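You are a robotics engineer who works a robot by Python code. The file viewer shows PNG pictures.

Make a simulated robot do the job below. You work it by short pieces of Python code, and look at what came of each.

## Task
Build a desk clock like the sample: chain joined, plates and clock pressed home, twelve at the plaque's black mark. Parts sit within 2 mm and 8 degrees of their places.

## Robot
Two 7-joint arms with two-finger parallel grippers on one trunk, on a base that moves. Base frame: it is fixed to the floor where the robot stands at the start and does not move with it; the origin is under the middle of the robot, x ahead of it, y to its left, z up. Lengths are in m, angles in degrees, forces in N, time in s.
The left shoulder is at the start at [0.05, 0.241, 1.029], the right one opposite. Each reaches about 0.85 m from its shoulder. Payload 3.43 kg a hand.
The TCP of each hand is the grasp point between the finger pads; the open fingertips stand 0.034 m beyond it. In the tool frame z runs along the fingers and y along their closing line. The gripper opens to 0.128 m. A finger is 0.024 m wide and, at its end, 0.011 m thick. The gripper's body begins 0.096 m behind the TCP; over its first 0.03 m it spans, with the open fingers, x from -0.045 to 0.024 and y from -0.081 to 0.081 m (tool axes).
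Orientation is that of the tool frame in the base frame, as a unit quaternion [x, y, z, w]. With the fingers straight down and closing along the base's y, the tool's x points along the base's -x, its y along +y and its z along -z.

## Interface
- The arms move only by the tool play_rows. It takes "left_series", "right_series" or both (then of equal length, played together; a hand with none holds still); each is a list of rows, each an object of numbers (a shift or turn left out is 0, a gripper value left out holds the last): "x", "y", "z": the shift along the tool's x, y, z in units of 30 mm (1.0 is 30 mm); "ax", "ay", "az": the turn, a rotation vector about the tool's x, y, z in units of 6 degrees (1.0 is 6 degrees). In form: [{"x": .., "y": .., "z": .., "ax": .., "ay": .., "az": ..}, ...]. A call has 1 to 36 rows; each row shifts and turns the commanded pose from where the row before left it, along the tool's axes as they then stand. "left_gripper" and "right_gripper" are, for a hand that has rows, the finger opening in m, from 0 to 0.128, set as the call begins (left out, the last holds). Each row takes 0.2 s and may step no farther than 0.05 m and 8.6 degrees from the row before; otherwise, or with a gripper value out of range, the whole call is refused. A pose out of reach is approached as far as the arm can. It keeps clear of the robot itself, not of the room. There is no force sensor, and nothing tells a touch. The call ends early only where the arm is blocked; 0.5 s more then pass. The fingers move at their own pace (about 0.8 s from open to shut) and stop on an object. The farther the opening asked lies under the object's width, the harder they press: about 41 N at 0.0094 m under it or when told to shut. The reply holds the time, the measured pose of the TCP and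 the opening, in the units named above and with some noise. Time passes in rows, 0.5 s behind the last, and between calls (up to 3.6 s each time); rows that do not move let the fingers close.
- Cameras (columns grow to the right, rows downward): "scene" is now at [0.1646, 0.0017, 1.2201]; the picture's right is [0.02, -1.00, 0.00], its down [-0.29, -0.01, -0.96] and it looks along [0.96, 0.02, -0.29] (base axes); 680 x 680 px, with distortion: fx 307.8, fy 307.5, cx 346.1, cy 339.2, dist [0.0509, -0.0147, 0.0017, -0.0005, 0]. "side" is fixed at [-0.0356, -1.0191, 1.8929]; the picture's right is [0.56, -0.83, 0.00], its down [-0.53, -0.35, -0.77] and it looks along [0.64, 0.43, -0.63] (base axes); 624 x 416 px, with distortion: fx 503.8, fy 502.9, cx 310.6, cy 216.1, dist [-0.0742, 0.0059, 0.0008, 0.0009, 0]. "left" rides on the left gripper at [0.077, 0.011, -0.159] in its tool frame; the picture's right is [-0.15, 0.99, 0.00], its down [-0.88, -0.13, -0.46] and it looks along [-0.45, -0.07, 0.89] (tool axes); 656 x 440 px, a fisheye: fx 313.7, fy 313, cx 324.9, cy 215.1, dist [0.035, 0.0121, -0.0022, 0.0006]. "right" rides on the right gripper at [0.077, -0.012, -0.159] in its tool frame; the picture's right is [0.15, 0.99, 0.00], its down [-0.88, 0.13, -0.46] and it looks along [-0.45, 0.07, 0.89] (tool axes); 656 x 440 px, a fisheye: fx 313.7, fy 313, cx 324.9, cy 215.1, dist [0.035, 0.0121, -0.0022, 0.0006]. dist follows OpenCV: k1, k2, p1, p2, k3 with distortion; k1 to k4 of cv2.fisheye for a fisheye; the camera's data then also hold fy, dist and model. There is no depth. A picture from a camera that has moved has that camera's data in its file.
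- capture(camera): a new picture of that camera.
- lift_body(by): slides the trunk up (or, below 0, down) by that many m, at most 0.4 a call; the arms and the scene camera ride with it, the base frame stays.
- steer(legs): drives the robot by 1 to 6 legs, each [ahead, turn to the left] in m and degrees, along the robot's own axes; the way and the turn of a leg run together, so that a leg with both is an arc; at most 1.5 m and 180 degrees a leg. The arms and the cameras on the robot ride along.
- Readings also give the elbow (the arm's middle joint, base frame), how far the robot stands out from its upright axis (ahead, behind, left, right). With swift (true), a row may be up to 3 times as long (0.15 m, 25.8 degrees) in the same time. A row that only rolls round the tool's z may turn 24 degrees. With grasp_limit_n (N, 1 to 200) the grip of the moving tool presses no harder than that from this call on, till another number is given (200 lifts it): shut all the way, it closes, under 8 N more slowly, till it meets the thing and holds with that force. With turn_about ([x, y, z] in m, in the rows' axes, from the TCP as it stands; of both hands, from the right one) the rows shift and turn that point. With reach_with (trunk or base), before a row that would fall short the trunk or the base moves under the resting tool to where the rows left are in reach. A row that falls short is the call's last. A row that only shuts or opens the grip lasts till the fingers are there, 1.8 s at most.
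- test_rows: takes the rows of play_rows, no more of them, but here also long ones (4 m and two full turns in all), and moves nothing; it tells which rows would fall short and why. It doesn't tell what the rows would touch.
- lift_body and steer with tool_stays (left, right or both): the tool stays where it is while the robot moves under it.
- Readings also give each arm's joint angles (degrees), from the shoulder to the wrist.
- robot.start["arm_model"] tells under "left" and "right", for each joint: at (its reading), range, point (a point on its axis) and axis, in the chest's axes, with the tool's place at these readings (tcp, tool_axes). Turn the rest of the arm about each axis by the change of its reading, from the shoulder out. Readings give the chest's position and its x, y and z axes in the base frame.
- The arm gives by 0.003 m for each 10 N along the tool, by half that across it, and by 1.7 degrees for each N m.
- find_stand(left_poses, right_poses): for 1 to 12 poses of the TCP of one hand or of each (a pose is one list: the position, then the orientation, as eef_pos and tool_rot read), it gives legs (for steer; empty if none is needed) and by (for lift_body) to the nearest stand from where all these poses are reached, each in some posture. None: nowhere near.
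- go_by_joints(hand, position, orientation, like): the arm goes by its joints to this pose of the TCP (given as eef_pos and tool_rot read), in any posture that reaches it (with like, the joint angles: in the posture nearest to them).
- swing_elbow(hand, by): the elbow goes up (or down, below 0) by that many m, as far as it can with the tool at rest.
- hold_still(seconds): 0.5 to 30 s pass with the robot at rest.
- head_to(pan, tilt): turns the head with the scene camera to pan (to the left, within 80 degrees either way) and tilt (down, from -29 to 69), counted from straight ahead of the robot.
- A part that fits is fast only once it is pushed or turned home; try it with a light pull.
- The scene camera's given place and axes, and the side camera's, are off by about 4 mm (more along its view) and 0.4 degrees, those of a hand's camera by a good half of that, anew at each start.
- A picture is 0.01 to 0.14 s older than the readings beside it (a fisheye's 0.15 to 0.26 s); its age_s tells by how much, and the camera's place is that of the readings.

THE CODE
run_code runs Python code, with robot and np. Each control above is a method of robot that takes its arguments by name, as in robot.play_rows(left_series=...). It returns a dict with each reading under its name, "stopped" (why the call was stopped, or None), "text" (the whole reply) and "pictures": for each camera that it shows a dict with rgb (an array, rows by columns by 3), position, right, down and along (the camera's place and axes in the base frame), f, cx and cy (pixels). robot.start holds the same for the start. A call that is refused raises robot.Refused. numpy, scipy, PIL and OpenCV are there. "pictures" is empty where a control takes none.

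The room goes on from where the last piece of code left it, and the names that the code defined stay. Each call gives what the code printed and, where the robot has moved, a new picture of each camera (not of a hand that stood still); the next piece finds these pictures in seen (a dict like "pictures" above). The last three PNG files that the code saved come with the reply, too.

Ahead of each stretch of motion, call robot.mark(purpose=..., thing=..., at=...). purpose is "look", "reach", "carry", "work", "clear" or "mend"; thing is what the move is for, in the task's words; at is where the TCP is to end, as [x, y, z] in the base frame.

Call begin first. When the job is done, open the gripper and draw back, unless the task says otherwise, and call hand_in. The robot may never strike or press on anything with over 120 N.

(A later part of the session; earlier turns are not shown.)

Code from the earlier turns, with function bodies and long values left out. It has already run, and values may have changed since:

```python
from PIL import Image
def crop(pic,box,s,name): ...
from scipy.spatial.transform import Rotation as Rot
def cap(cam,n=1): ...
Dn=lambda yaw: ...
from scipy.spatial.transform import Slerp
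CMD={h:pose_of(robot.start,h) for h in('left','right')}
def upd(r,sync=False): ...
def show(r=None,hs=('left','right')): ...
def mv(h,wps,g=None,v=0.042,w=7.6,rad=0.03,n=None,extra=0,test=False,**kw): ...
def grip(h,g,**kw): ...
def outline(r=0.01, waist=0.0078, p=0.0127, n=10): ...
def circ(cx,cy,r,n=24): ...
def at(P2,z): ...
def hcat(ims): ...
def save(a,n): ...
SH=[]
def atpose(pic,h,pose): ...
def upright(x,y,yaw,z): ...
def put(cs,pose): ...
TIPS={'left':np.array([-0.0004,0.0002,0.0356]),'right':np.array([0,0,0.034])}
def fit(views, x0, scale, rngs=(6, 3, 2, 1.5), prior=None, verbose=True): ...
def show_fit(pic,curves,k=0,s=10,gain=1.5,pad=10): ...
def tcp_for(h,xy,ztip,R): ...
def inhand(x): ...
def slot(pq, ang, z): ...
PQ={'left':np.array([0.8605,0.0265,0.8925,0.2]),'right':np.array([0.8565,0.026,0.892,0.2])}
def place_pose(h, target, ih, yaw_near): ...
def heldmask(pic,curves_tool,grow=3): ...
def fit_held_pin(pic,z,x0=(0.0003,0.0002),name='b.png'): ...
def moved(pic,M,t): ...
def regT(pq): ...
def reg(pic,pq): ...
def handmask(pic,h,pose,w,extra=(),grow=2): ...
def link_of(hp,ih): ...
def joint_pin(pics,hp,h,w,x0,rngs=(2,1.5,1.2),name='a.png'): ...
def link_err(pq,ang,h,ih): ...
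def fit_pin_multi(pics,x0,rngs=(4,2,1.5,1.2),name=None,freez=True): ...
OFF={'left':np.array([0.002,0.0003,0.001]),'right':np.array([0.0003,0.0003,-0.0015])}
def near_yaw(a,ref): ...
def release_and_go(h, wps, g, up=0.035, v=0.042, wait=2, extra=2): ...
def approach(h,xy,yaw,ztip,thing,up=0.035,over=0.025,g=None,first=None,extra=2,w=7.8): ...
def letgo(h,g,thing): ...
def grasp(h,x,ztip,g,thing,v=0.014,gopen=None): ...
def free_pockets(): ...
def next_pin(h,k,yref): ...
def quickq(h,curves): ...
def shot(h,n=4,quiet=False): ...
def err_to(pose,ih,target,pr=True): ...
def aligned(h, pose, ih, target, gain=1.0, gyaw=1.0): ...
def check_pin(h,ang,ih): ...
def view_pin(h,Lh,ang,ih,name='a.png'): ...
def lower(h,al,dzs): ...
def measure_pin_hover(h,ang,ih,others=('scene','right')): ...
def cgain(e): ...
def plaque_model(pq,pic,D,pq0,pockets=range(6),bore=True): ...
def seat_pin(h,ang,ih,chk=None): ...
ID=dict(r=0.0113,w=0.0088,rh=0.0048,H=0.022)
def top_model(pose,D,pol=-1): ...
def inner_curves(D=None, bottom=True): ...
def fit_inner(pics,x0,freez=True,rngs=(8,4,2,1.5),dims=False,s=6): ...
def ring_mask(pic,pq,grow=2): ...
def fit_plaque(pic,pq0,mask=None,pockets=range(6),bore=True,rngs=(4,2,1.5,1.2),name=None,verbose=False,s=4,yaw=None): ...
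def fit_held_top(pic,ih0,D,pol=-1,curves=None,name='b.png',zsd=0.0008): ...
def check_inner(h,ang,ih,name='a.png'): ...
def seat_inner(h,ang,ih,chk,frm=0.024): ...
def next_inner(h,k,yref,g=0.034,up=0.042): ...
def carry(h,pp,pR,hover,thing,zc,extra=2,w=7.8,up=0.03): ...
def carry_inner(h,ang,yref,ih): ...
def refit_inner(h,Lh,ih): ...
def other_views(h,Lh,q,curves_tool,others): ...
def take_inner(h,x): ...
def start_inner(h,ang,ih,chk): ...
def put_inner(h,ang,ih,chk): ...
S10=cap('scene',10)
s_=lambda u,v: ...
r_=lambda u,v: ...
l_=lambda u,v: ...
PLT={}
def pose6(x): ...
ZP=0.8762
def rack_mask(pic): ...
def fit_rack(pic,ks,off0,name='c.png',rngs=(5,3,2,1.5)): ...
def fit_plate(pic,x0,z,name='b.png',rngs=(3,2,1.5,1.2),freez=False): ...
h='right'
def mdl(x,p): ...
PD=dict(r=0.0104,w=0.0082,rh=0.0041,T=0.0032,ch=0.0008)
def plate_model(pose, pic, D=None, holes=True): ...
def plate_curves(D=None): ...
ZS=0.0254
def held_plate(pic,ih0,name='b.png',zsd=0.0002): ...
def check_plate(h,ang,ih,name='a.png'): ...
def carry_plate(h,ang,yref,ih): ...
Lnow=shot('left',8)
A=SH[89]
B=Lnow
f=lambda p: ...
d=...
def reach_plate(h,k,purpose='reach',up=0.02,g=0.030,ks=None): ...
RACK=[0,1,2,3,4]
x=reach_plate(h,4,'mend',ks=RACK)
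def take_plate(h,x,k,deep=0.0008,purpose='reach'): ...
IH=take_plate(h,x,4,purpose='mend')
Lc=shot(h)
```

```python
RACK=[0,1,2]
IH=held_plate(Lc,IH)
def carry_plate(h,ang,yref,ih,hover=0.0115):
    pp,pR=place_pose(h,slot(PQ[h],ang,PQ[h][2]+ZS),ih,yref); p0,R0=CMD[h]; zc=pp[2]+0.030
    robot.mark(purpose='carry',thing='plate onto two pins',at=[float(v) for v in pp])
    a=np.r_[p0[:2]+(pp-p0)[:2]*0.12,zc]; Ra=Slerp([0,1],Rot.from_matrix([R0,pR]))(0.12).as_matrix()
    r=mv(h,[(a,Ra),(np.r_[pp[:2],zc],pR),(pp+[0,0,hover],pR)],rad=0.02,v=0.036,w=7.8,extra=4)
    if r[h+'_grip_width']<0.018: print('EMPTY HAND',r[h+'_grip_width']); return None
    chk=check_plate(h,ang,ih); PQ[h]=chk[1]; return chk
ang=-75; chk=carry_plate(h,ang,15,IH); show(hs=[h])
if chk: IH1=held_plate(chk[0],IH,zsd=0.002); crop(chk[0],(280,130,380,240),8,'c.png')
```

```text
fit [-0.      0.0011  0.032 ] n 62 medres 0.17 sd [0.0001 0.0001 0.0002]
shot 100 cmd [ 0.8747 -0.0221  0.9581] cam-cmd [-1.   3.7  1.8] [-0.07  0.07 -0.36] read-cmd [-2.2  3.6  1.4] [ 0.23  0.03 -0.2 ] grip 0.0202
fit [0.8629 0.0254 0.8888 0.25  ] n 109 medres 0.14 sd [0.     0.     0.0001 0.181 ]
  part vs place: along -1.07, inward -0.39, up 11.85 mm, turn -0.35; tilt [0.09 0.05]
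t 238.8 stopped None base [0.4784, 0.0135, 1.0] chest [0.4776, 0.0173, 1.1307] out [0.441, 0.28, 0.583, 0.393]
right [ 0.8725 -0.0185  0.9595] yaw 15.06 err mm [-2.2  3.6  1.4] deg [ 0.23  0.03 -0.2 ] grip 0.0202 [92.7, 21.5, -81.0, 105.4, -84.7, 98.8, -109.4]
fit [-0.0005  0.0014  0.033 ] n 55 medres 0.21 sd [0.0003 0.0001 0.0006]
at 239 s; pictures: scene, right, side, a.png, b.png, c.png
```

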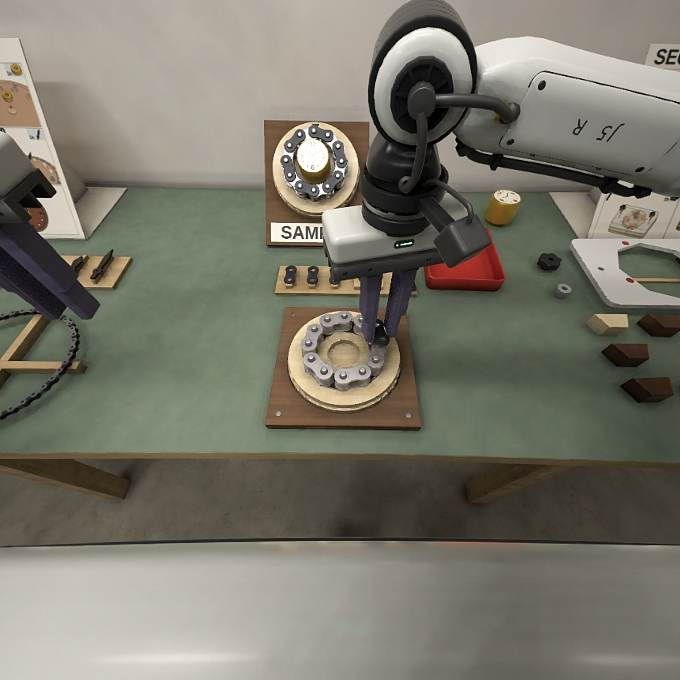

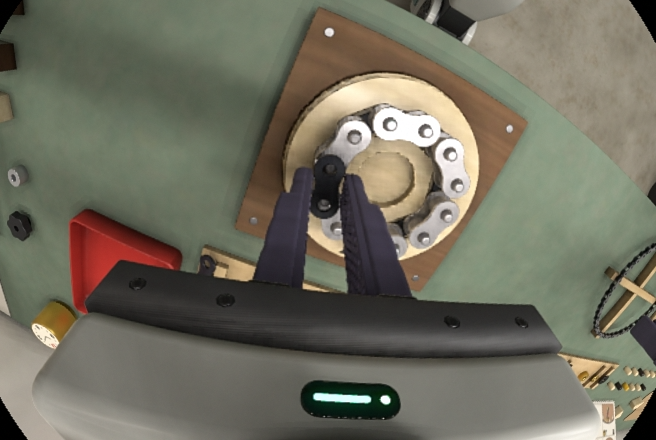

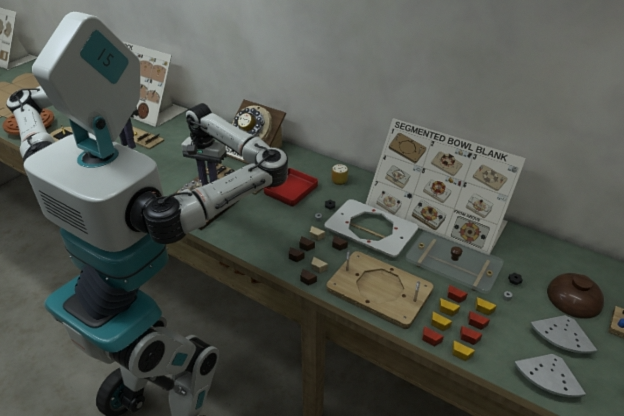

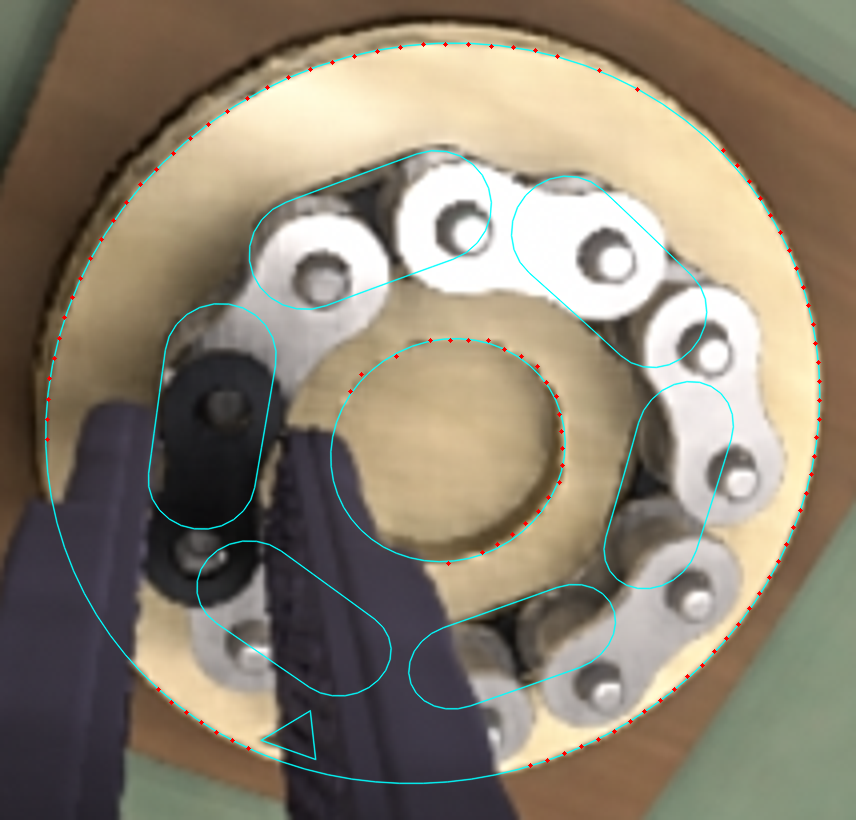

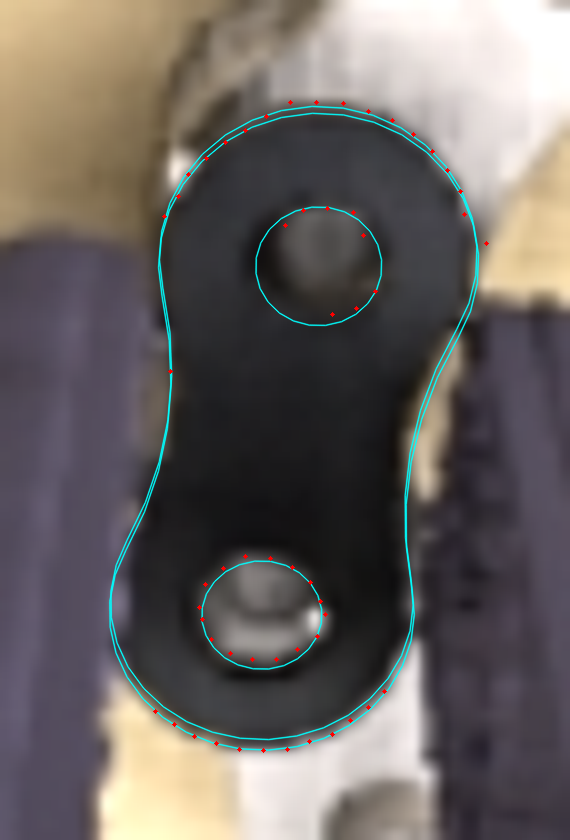

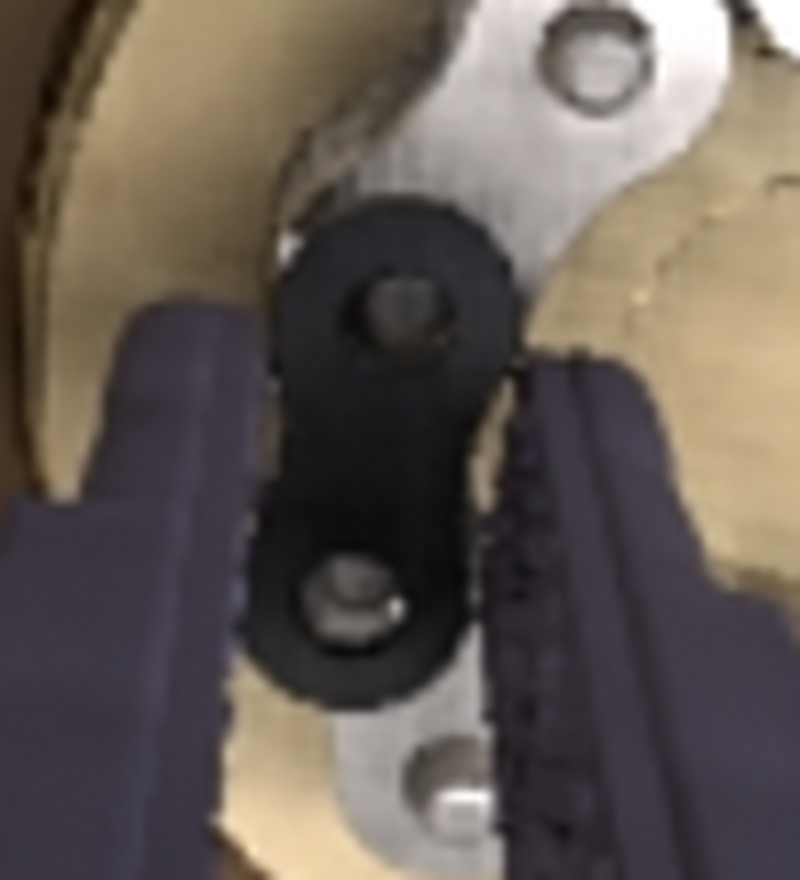

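```python
def start_plate(h,ang,ih,chk,to=0.001):
    Lh,q,tg,_=chk; d,a_=err_to(Lh['pose'],ih,tg,False)
    al=aligned(h,Lh['pose'],ih,tg,0.9); robot.mark(purpose='carry',thing='plate onto two pins',at=[float(v) for v in al[0]])
    lower(h,al,[min(d[2]/1000,0.0105)-0.0005,0.0085,0.006,0.0035]+[to]*4)
    c=check_plate(h,ang,ih); crop(c[0],(280,130,380,240),8,'c.png'); return c,al
c2,al=start_plate(h,ang,IH,chk); show(hs=[h])
```

```text
shot 101 cmd [ 0.8756 -0.0215  0.9472] cam-cmd [-1.8  3.2  1.1] [ 0.12  0.17 -0.2 ] read-cmd [-1.4  4.6  1.1] [ 0.1   0.13 -0.21] grip 0.0202
fit [0.8624 0.0257 0.8892 0.25  ] n 103 medres 0.12 sd [0.     0.     0.0001 0.155 ]
  part vs place: along 0.23, inward -0.31, up 0.61 mm, turn 0.16; tilt [ 0.13 -0.16]
t 240.5 stopped None base [0.4784, 0.0135, 1.0] chest [0.4776, 0.0174, 1.1307] out [0.442, 0.28, 0.583, 0.393]
right [ 0.8742 -0.0169  0.9483] yaw 15.40 err mm [-1.4  4.6  1.1] deg [ 0.1   0.13 -0.21] grip 0.0202 [91.6, 21.6, -81.9, 105.5, -86.1, 97.8, -110.1]
at 241 s; pictures: scene, right, side, a.png, c.png
```

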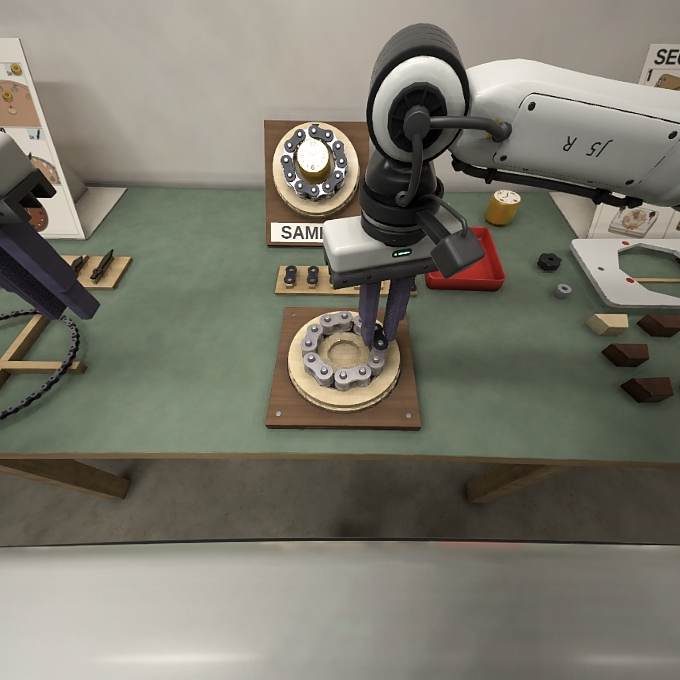

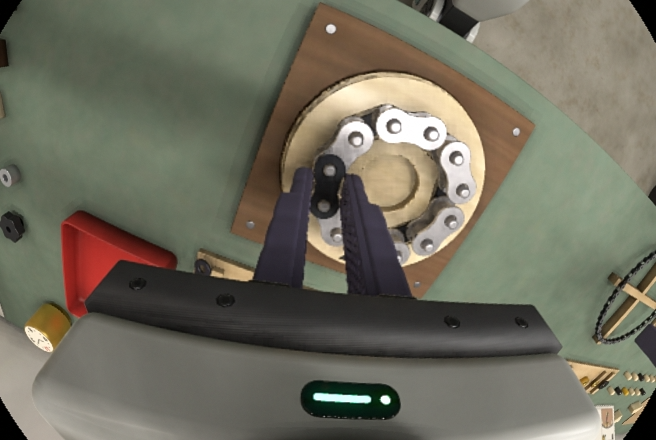

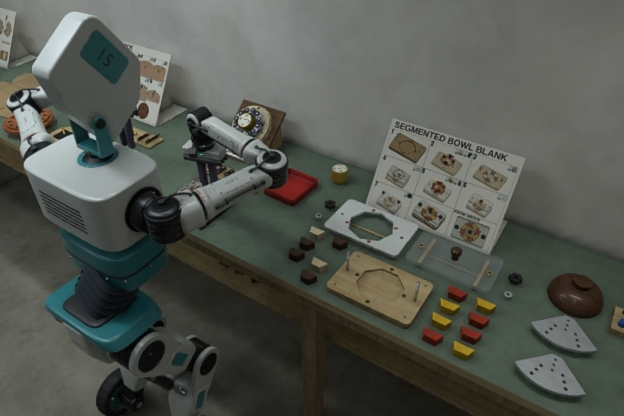

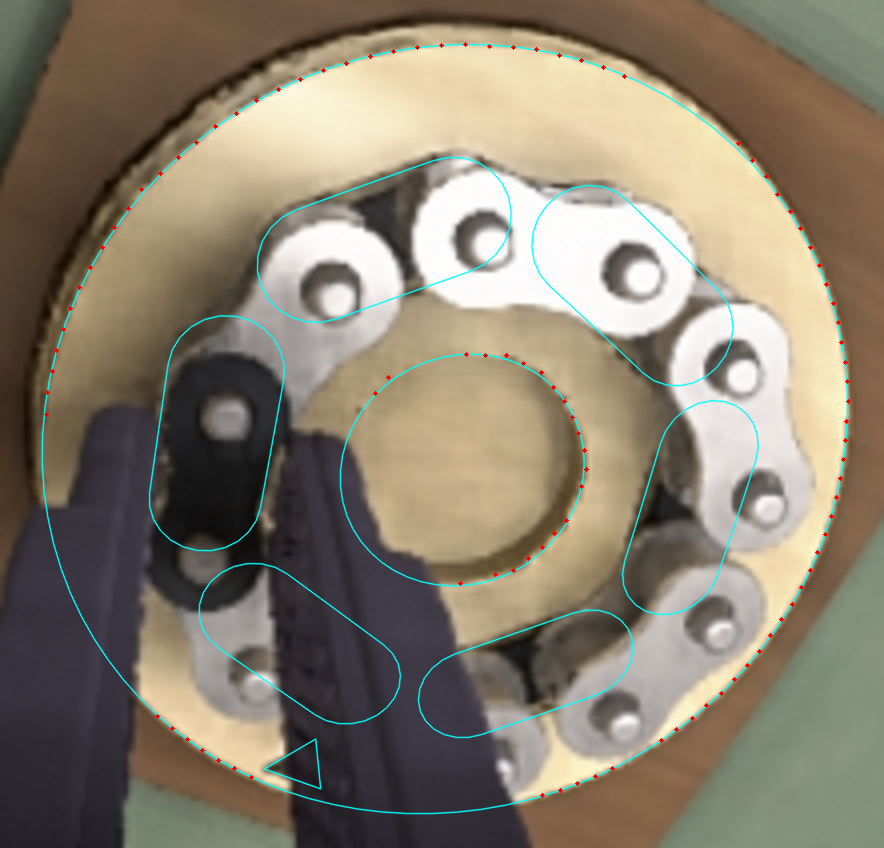

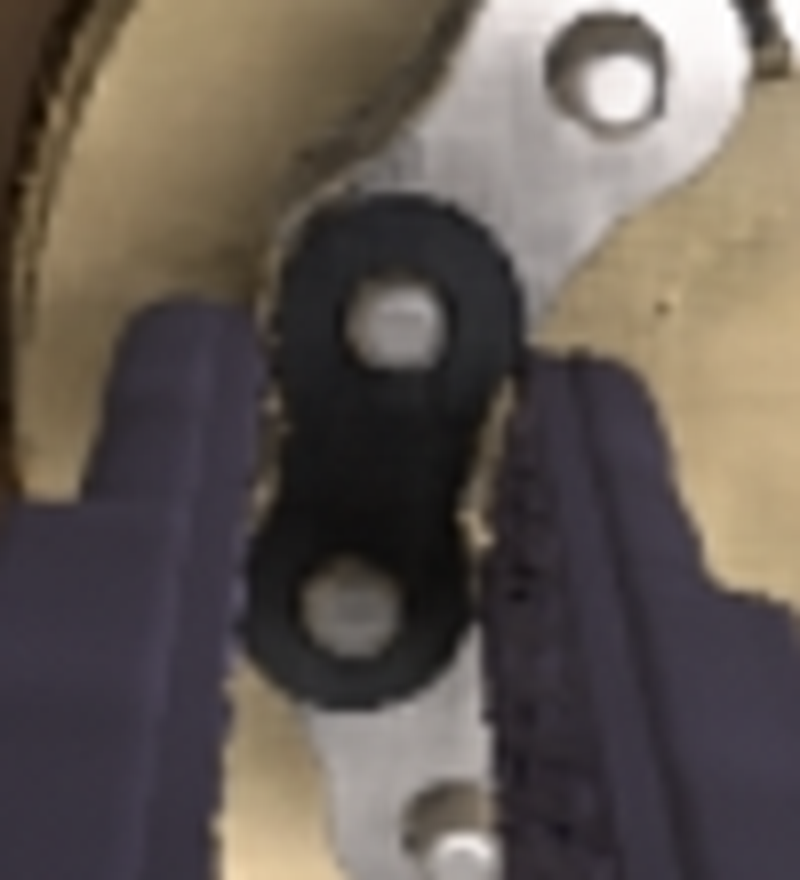

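```python
al=aligned(h,c2[0]['pose'],IH,c2[2],0.0,0.0)
robot.mark(purpose='work',thing='press the plate home',at=[float(v) for v in al[0]])
ims=[c2[0]]
for dzs in ([-0.001,-0.003,-0.0045,-0.0045,-0.0045,-0.0045],[-0.007,-0.009,-0.011,-0.011,-0.011,-0.011]):
    r=lower(h,al,dzs); c=check_plate(h,ang,IH); ih=held_plate(c[0],IH,zsd=0.0003); ims.append(c[0]); print(r['stopped'])
    if r['stopped'] or ih[0][2]<IH[0][2]-0.0008: break
cr=lambda p:np.array(Image.fromarray(p['rgb']).crop((295,145,365,230)).resize((70*8,85*8),Image.BICUBIC))
save(hcat([cr(p) for p in ims]),'c.png'); show(hs=[h])
```

```text
shot 102 cmd [ 0.8756 -0.0215  0.9421] cam-cmd [-1.3  3.2  5.6] [-0.11 -0.01 -0.08] read-cmd [-1.4  4.7  5.7] [ 0.11  0.02 -0.21] grip 0.0202
fit [0.8625 0.0255 0.8845 0.25  ] n 93 medres 0.14 sd [0.     0.     0.0001 0.1764]
  part vs place: along 0.31, inward -0.25, up 0.26 mm, turn 0.29; tilt [0.02 0.11]
fit [0.0001 0.0011 0.0319] n 49 medres 0.13 sd [0.0001 0.0001 0.0002]
None
shot 103 cmd [ 0.8756 -0.0215  0.9356] cam-cmd [-1.3  3.2 12.8] [-0.11 -0.19 -0.18] read-cmd [-1.1  2.1 12.5] [ 0.14 -0.21 -0.1 ] grip 0.0202
fit [0.8627 0.0255 0.8781 0.25  ] n 83 medres 0.16 sd [0.     0.0001 0.0001 0.1983]
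  part vs place: along 0.17, inward -0.23, up 0.14 mm, turn 0.19; tilt [-0.15  0.15]
fit [0.0001 0.001  0.0317] n 48 medres 0.16 sd [0.0002 0.0001 0.0004]
None
t 243.1 stopped None base [0.4784, 0.0135, 1.0] chest [0.4764, 0.0162, 1.1303] out [0.442, 0.28, 0.583, 0.393]
right [ 0.8745 -0.0194  0.9481] yaw 15.51 err mm [-1.1  2.1 12.5] deg [ 0.14 -0.21 -0.1 ] grip 0.0202 [91.9, 21.6, -82.5, 105.4, -86.1, 97.4, -110.2]
at 243 s; pictures: scene, side, a.png, b.png, c.png
```

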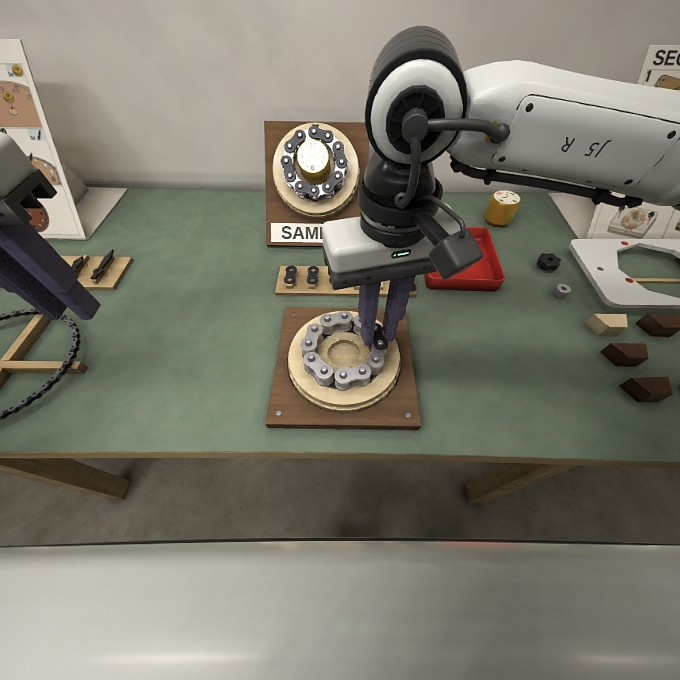

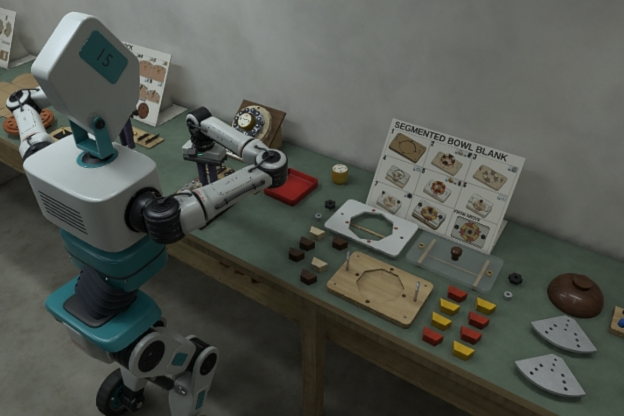

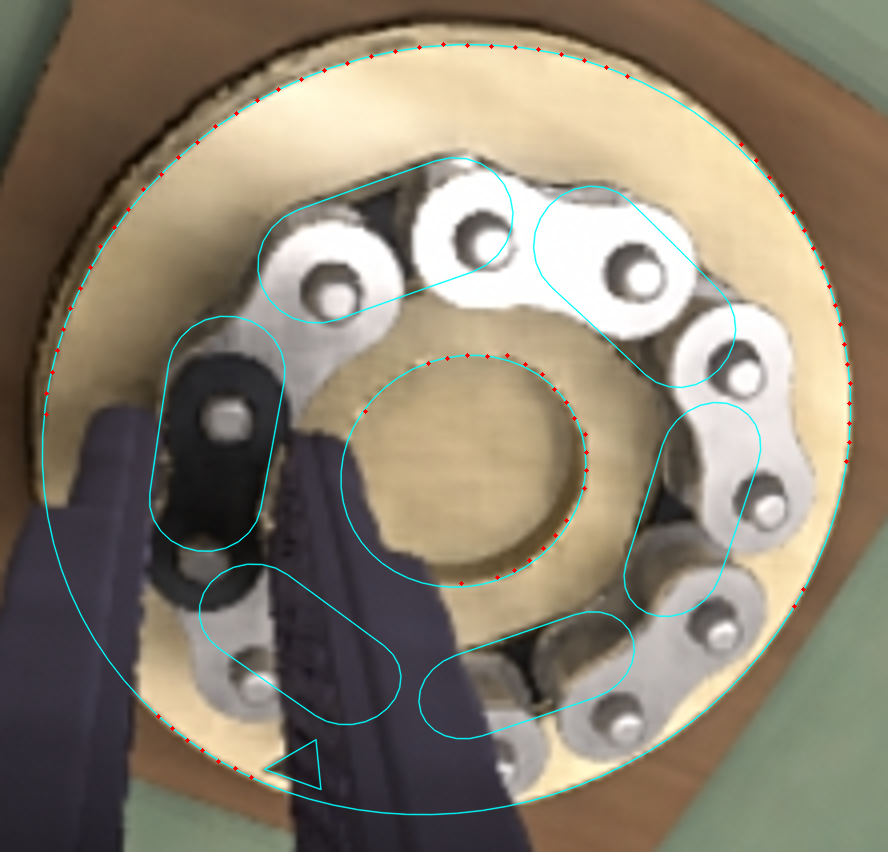

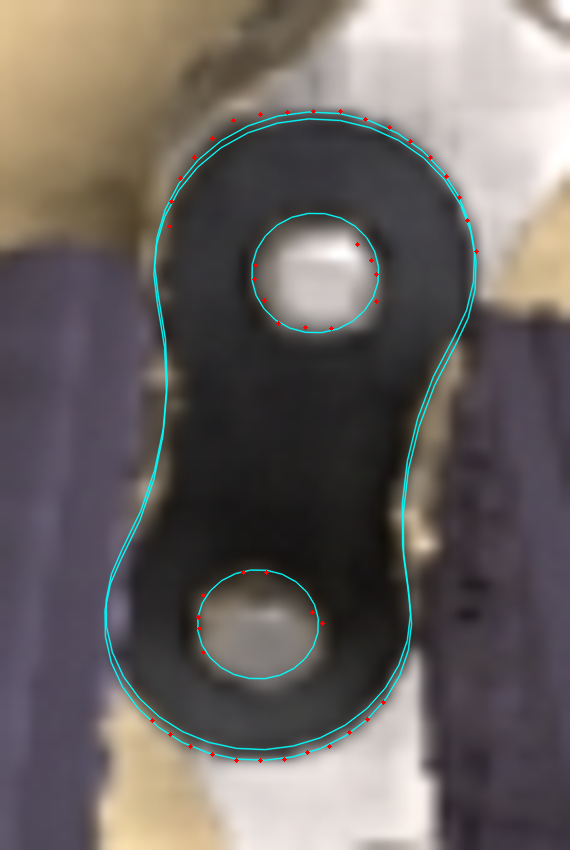

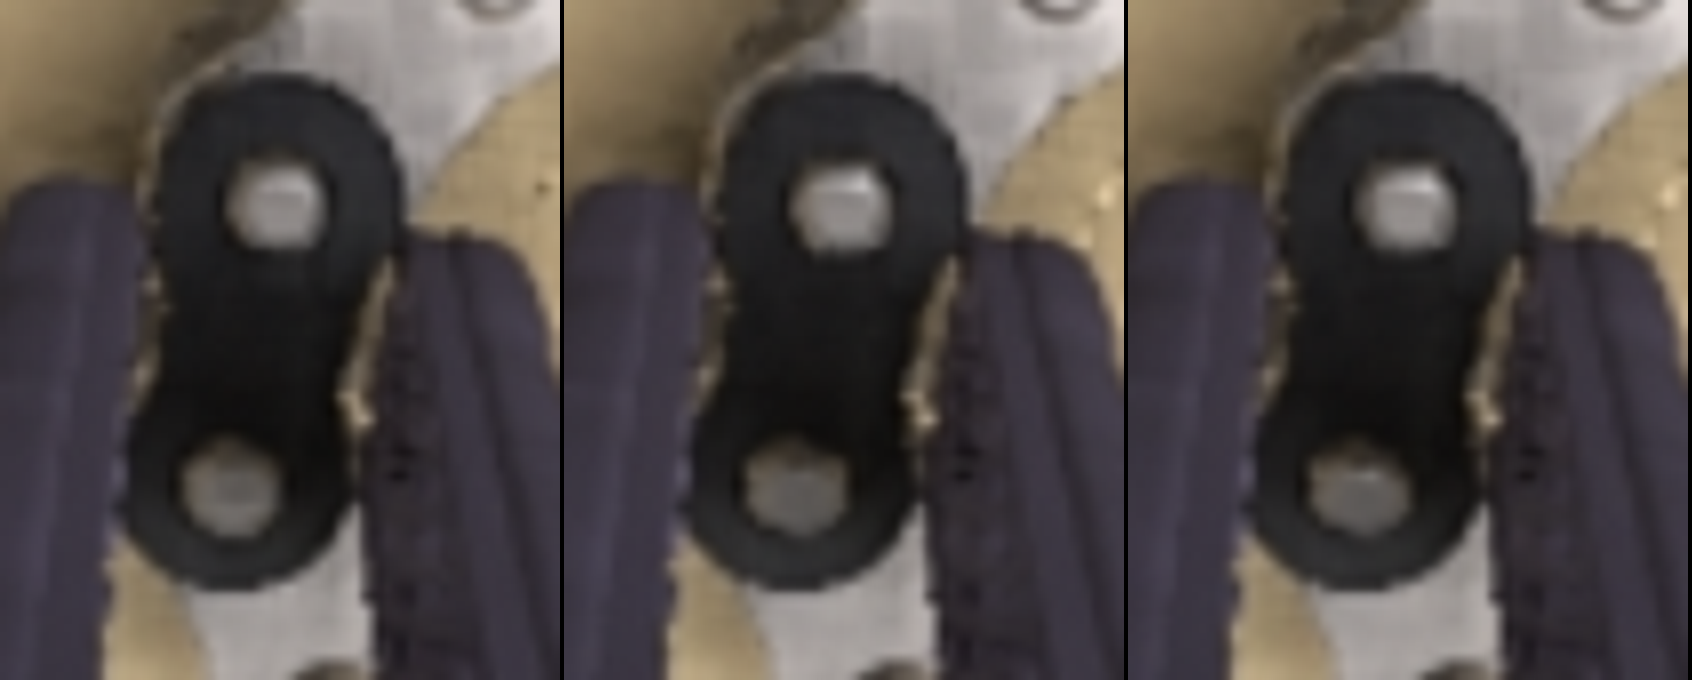

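```python
robot.mark(purpose='work',thing='light pull on the plate',at=[float(v) for v in al[0]+[0,0,0.0025]])
r=lower(h,al,[-0.005,0.0,0.0025,0.0025,0.0025,0.0025]); c=check_plate(h,ang,IH); ih=held_plate(c[0],IH,zsd=0.0003); ims.append(c[0])
cr2=lambda p:np.array(Image.fromarray(p['rgb']).crop((295,110,385,250)).resize((90*7,140*7),Image.BICUBIC))
save(hcat([cr2(p) for p in (ims[0],ims[-2],ims[-1])]),'c.png'); show(hs=[h])
```

```text
shot 104 cmd [ 0.8756 -0.0215  0.9491] cam-cmd [-1.9  4.   1.5] [ 0.12  0.04 -0.13] read-cmd [-2.6  2.4  1.2] [ 0.23  0.03 -0.1 ] grip 0.0202
fit [0.8628 0.0256 0.8895 0.25  ] n 105 medres 0.12 sd [0.     0.     0.0001 0.1543]
  part vs place: along -0.04, inward -0.18, up 2.18 mm, turn 0.23; tilt [ 0.01 -0.12]
fit [-0.      0.0011  0.032 ] n 53 medres 0.13 sd [0.0001 0.0001 0.0002]
t 244.4 stopped None base [0.4784, 0.0135, 1.0] chest [0.4786, 0.0158, 1.1309] out [0.442, 0.28, 0.583, 0.393]
right [ 0.873  -0.0191  0.9503] yaw 15.51 err mm [-2.6  2.4  1.2] deg [ 0.23  0.03 -0.1 ] grip 0.0202 [92.2, 21.6, -82.2, 105.5, -85.6, 97.6, -110.0]
at 244 s; pictures: scene, side, a.png, b.png, c.png
```

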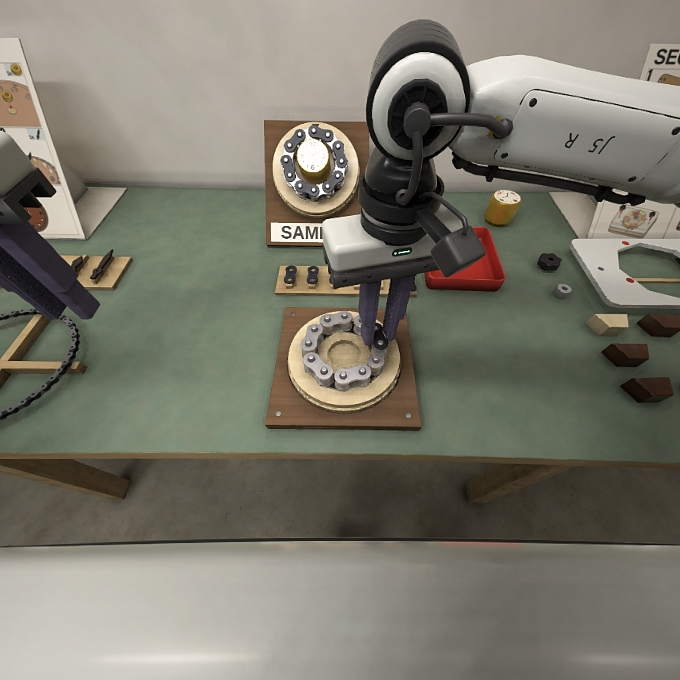

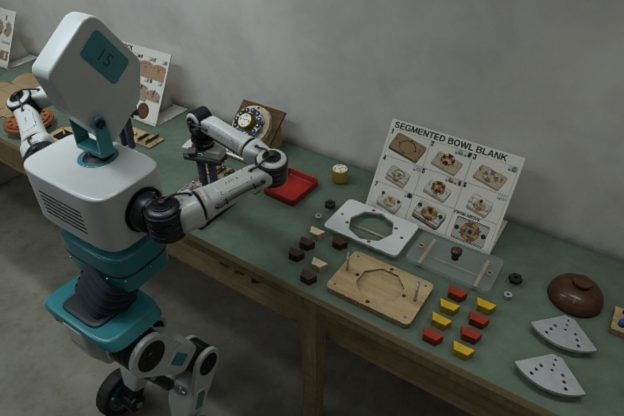

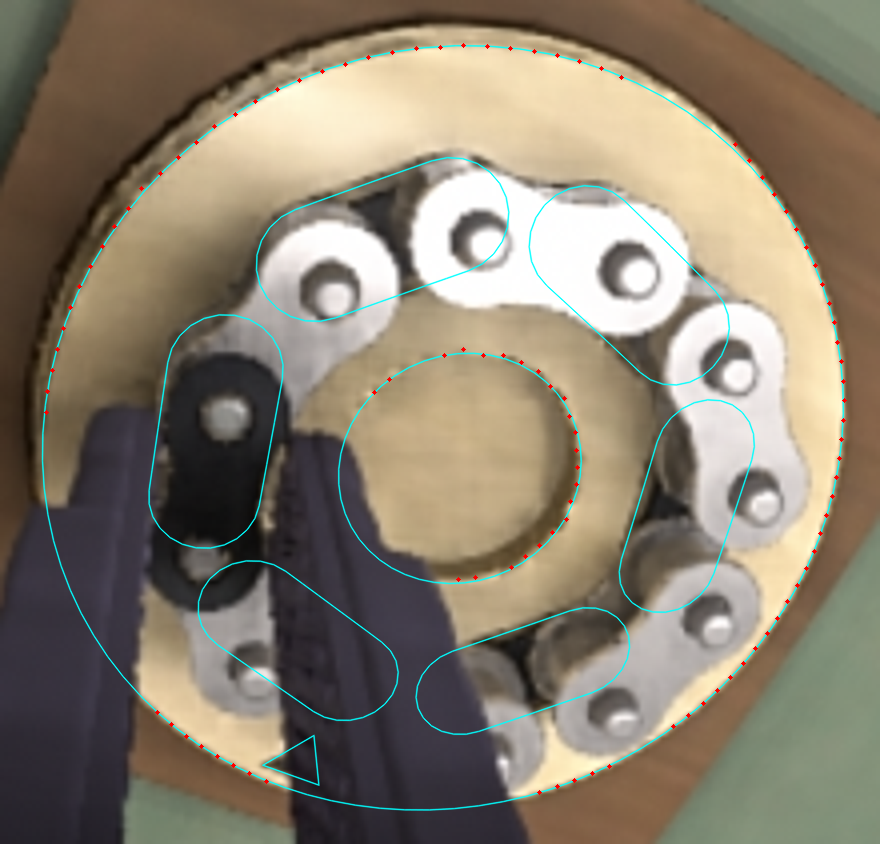

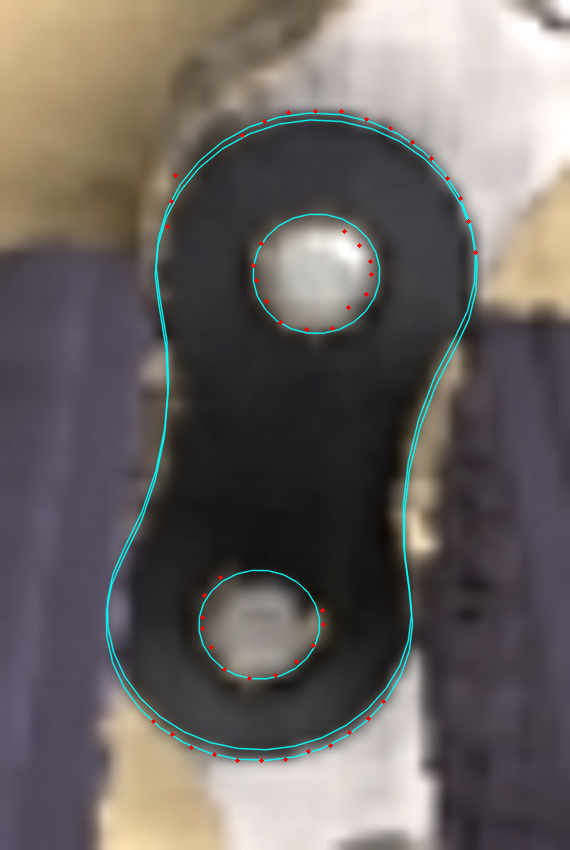

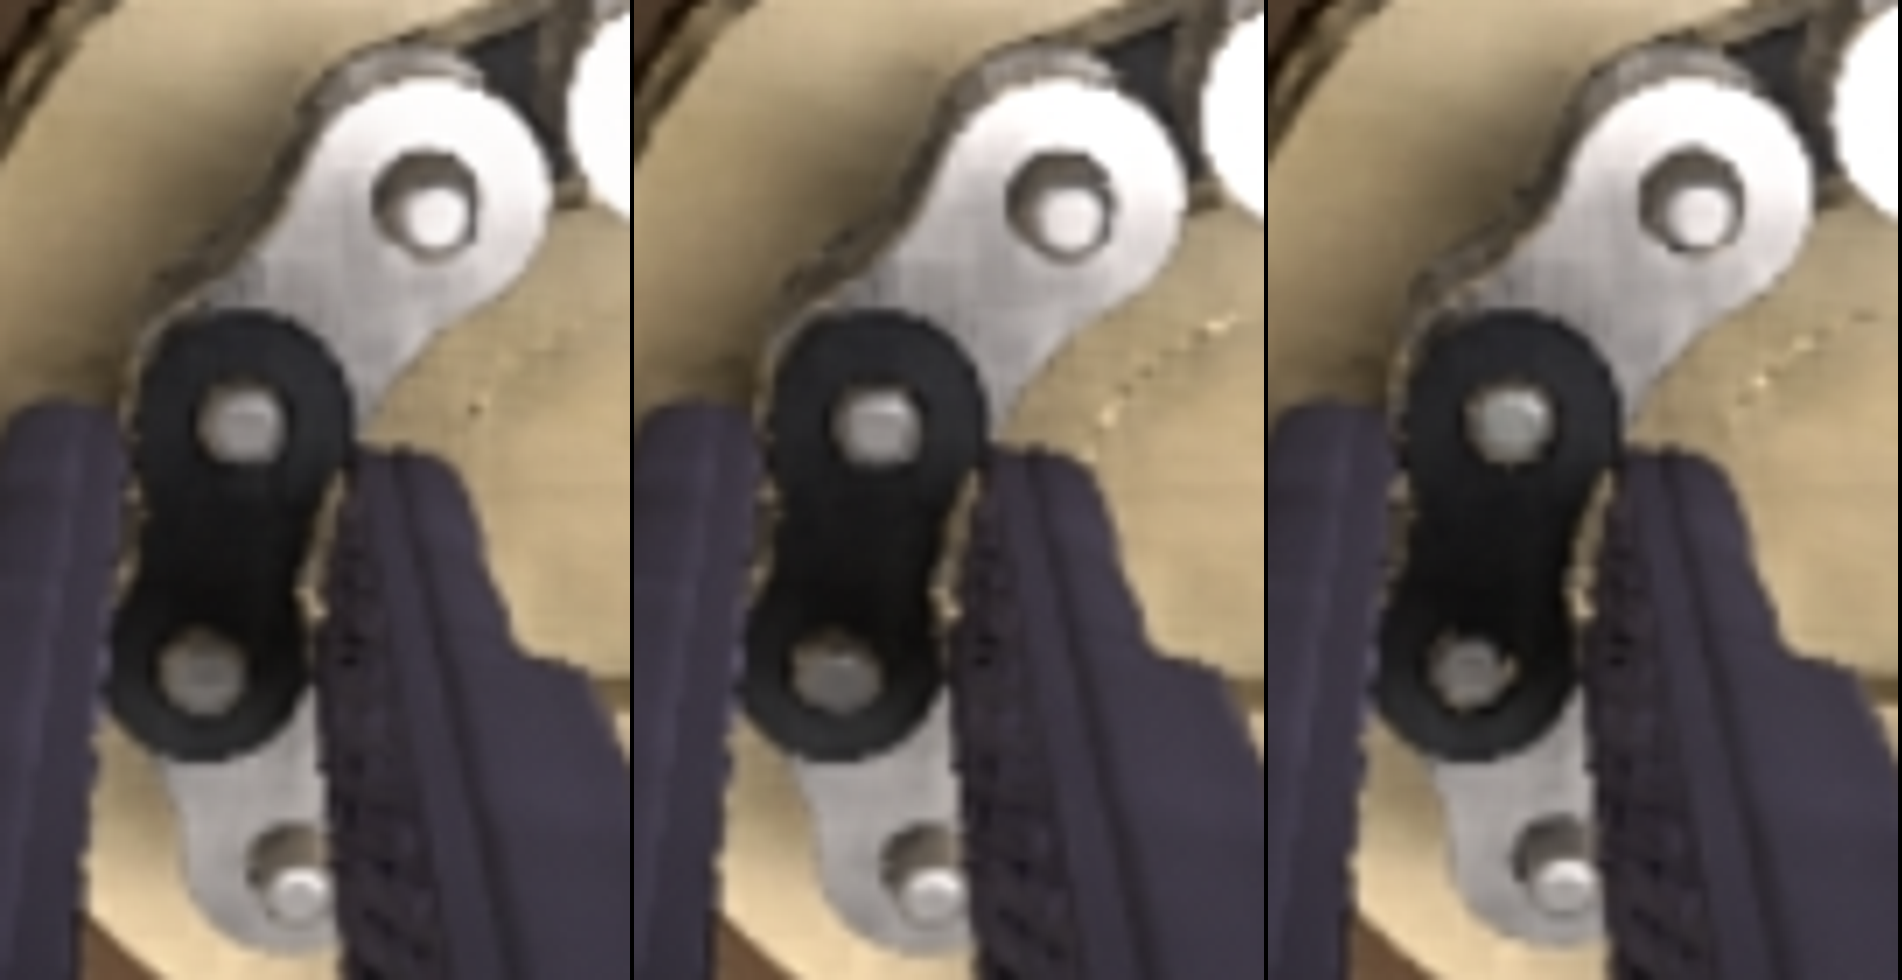

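```python
for si in (101,103,104,88):
    Lh=SH[si]; m=heldmask(Lh,put(plate_curves(),IH) if si>90 else put(inner_curves(),inhand([0,0.001,0.0145,0])),3)
    q=fit_plaque(Lh,np.r_[PQ[h][:2],{101:.8892,103:.8781,104:.8895,88:.8879}[si],0],m|ring_mask(Lh,np.r_[PQ[h][:2],{101:.8892,103:.8781,104:.8895,88:.8879}[si],.25]),[])
    angs=[75,135,-165]
    def mdl(x,p):
        Ps=[];Ns=[]
        for a_ in angs:
            ps=slot(q+[x[0],x[1],0,x[4]],a_,q[2]+x[2]); o2,n2=outline(x[3],x[3]-0.00235,n=12)
            P_=at(o2,0)@ps[1].T+ps[0]; N_=at(n2,0)@ps[1].T; Ps.append(P_);Ns.append(N_)
            for s in(-1,1):
                c2,m2=circ(s*.0127,0,x[5],20); Ps.append(at(c2,0)@ps[1].T+ps[0]); Ns.append(-at(m2,0)@ps[1].T)
        P_=np.vstack(Ps);N_=np.vstack(Ns); return P_,N_,-np.ones(len(P_))
    Lb_=dict(Lh,ch=2)
    x=fit([(Lb_,mdl,lambda x,p:m)],[0,0,0.022,0.01125,0,0.0047],[.001]*4+[1,.001],(2,1.5,1.2))
    if si==104: save(show_fit(Lh,sum([put(inner_curves(dict(ID,r=x[3],w=x[3]-.00235,rh=x[5]),False),slot(q+[x[0],x[1],0,x[4]],a_,q[2]+x[2])) for a_ in angs],[]),s=8,gain=1),'a.png')
crop(S10,(275,115,355,205),12,'b.png')
Sx=cap('scene',8); crop(Sx,(345,310,405,375),14,'c.png')
```

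```text
fit [-0.0002  0.0007  0.0222  0.0112 -0.0794  0.0049] n 239 medres 0.27 sd [0.0001 0.0002 0.0004 0.0001 0.1056 0.0001]
fit [-0.0003  0.0006  0.0225  0.0112  0.0591  0.0049] n 236 medres 0.28 sd [0.0001 0.0002 0.0004 0.0001 0.0858 0.0001]
fit [-0.0002  0.0007  0.022   0.0112 -0.0355  0.0049] n 243 medres 0.24 sd [0.0001 0.0001 0.0003 0.     0.0751 0.0001]
fit [-0.0002  0.0004  0.0224  0.0111 -0.112   0.005 ] n 239 medres 0.33 sd [0.0001 0.0001 0.0004 0.0001 0.106  0.0001]
at 244 s; pictures: a.png, b.png, c.png
```

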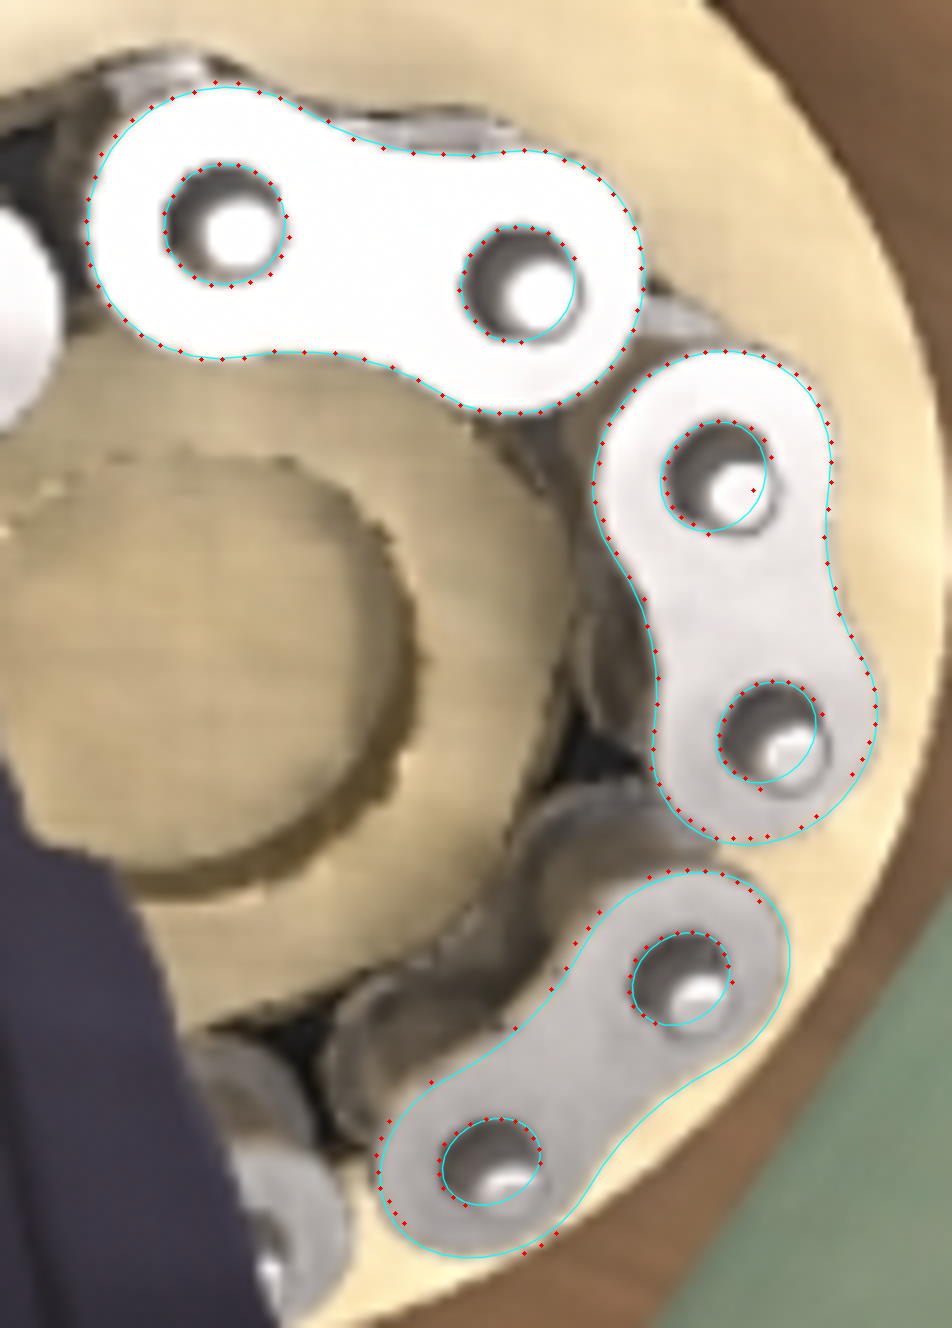

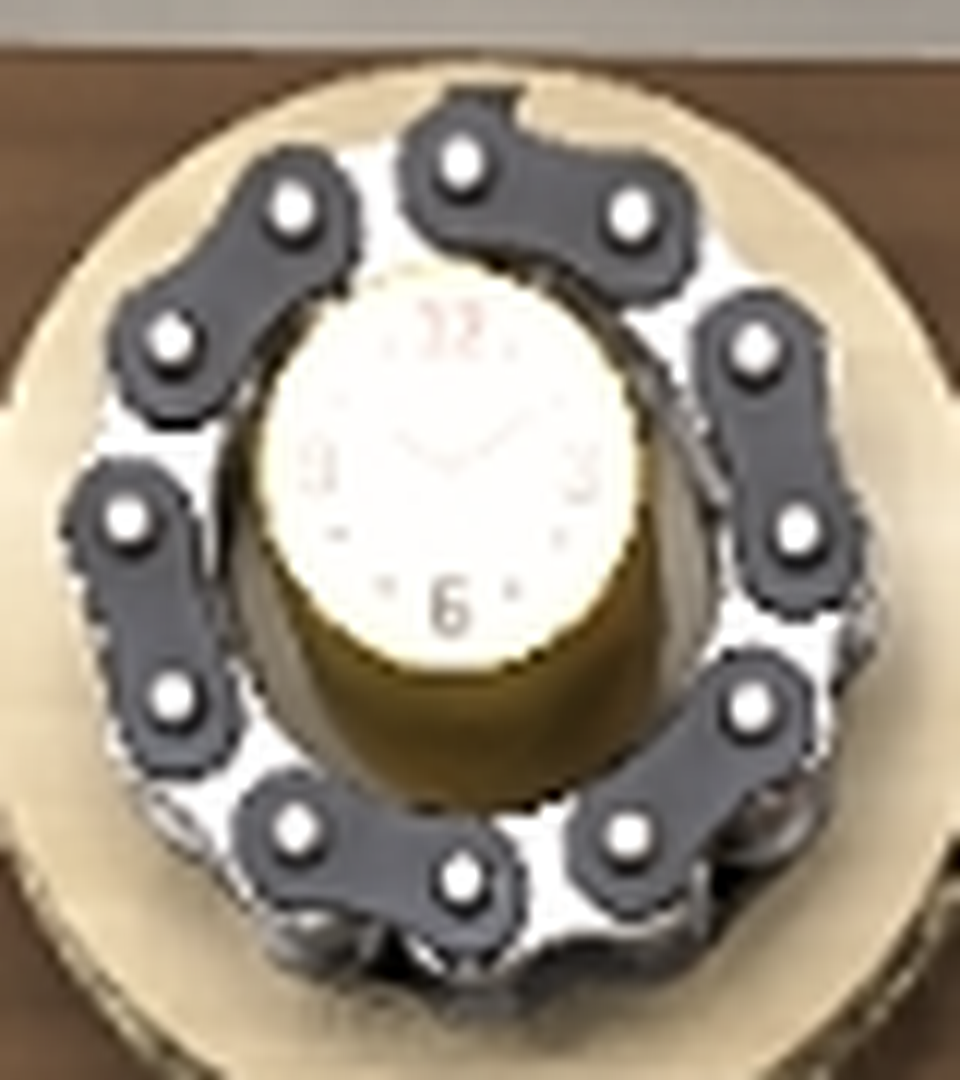

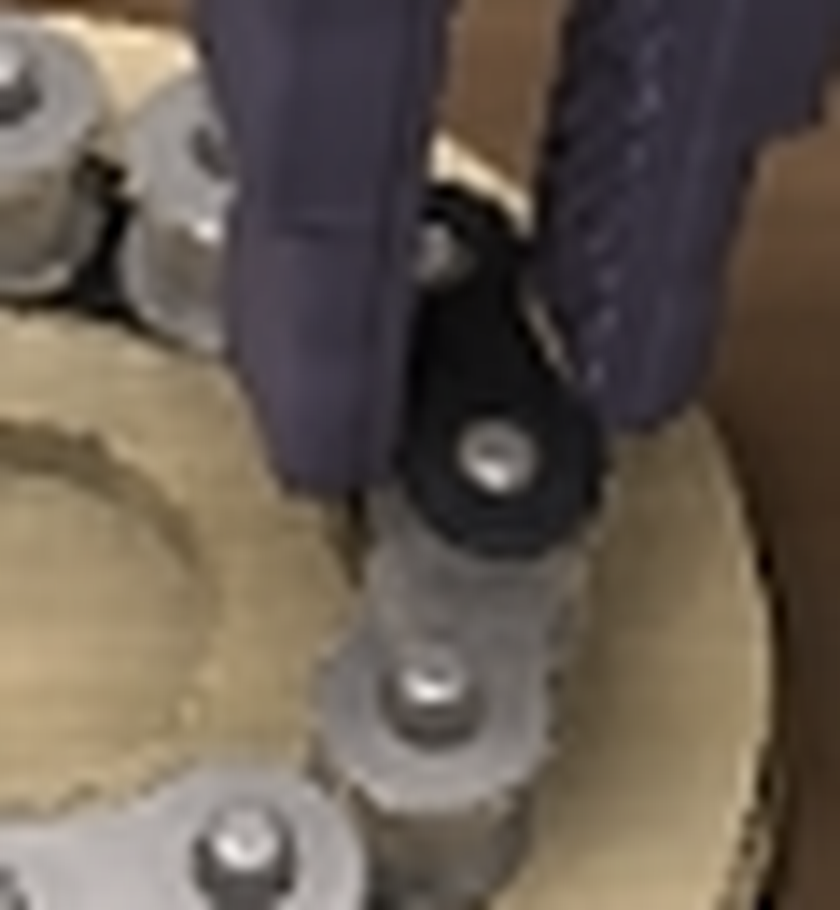

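```python
robot.mark(purpose='mend',thing='press the plate home',at=[float(v) for v in al[0]])
r=lower(h,al,[0.006,0.010,0.010,0.007,0.003,0.0,-0.005,-0.010,-0.014,-0.0165,-0.0165,-0.0165,-0.0165]); print(r['stopped'])
PQ[h]=np.r_[PQ[h][:2],0.8892,0.25]
def check_plate(h,ang,ih,name='a.png',dz=0):
    Lh=shot(h); q0=PQ[h]+[0,0,dz,0]; m=heldmask(Lh,put(plate_curves(),ih),3)|ring_mask(Lh,q0)
    q=fit_plaque(Lh,q0,m,[],name=name,verbose=True); tg=slot(q,ang,q[2]+ZS)
    return Lh,q,tg,err_to(Lh['pose'],ih,tg)
cA=check_plate(h,ang,IH,dz=-0.016); ih=held_plate(cA[0],IH,zsd=0.0003)
robot.mark(purpose='work',thing='light pull on the plate',at=[float(v) for v in al[0]+[0,0,0.0025]])
r=lower(h,al,[-0.009,-0.002,0.0025,0.0025,0.0025,0.0025]); cB=check_plate(h,ang,IH); ih=held_plate(cB[0],IH,zsd=0.0003)
save(hcat([cr2(p) for p in (SH[104],cA[0],cB[0])]),'c.png'); show(hs=[h])
```

```text
None
shot 105 cmd [ 0.8756 -0.0215  0.9301] cam-cmd [-2.   4.1 18.4] [ 0.01 -0.32 -0.17] read-cmd [-2.7  3.9 17.6] [ 0.05 -0.34 -0.1 ] grip 0.0197
fit [0.863  0.0255 0.8727 0.25  ] n 99 medres 0.12 sd [0.     0.     0.0001 0.1445]
  part vs place: along -0.03, inward -0.09, up 0.02 mm, turn 0.20; tilt [-0.31  0.07]
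fit [0.0001 0.001  0.0317] n 43 medres 0.14 sd [0.0001 0.0001 0.0003]
shot 106 cmd [ 0.8756 -0.0215  0.9491] cam-cmd [-2.4  2.8  1.9] [-0.06  0.12 -0.17] read-cmd [-2.6  2.4  2.6] [ 0.08  0.24 -0.1 ] grip 0.0201
fit [0.8628 0.0254 0.8881 0.25  ] n 97 medres 0.13 sd [0.     0.     0.0001 0.1615]
  part vs place: along -0.04, inward -0.06, up 3.61 mm, turn 0.19; tilt [0.13 0.03]
fit [-0.0001  0.0011  0.0321] n 51 medres 0.19 sd [0.0001 0.0001 0.0003]
t 248.4 stopped None base [0.4784, 0.0135, 1.0] chest [0.4774, 0.0171, 1.1302] out [0.442, 0.28, 0.583, 0.393]
right [ 0.873  -0.0191  0.9517] yaw 15.52 err mm [-2.6  2.4  2.6] deg [ 0.08  0.24 -0.1 ] grip 0.0201 [92.1, 21.5, -81.9, 105.4, -85.5, 97.9, -110.1]
at 248 s; pictures: scene, side, a.png, b.png, c.png
```

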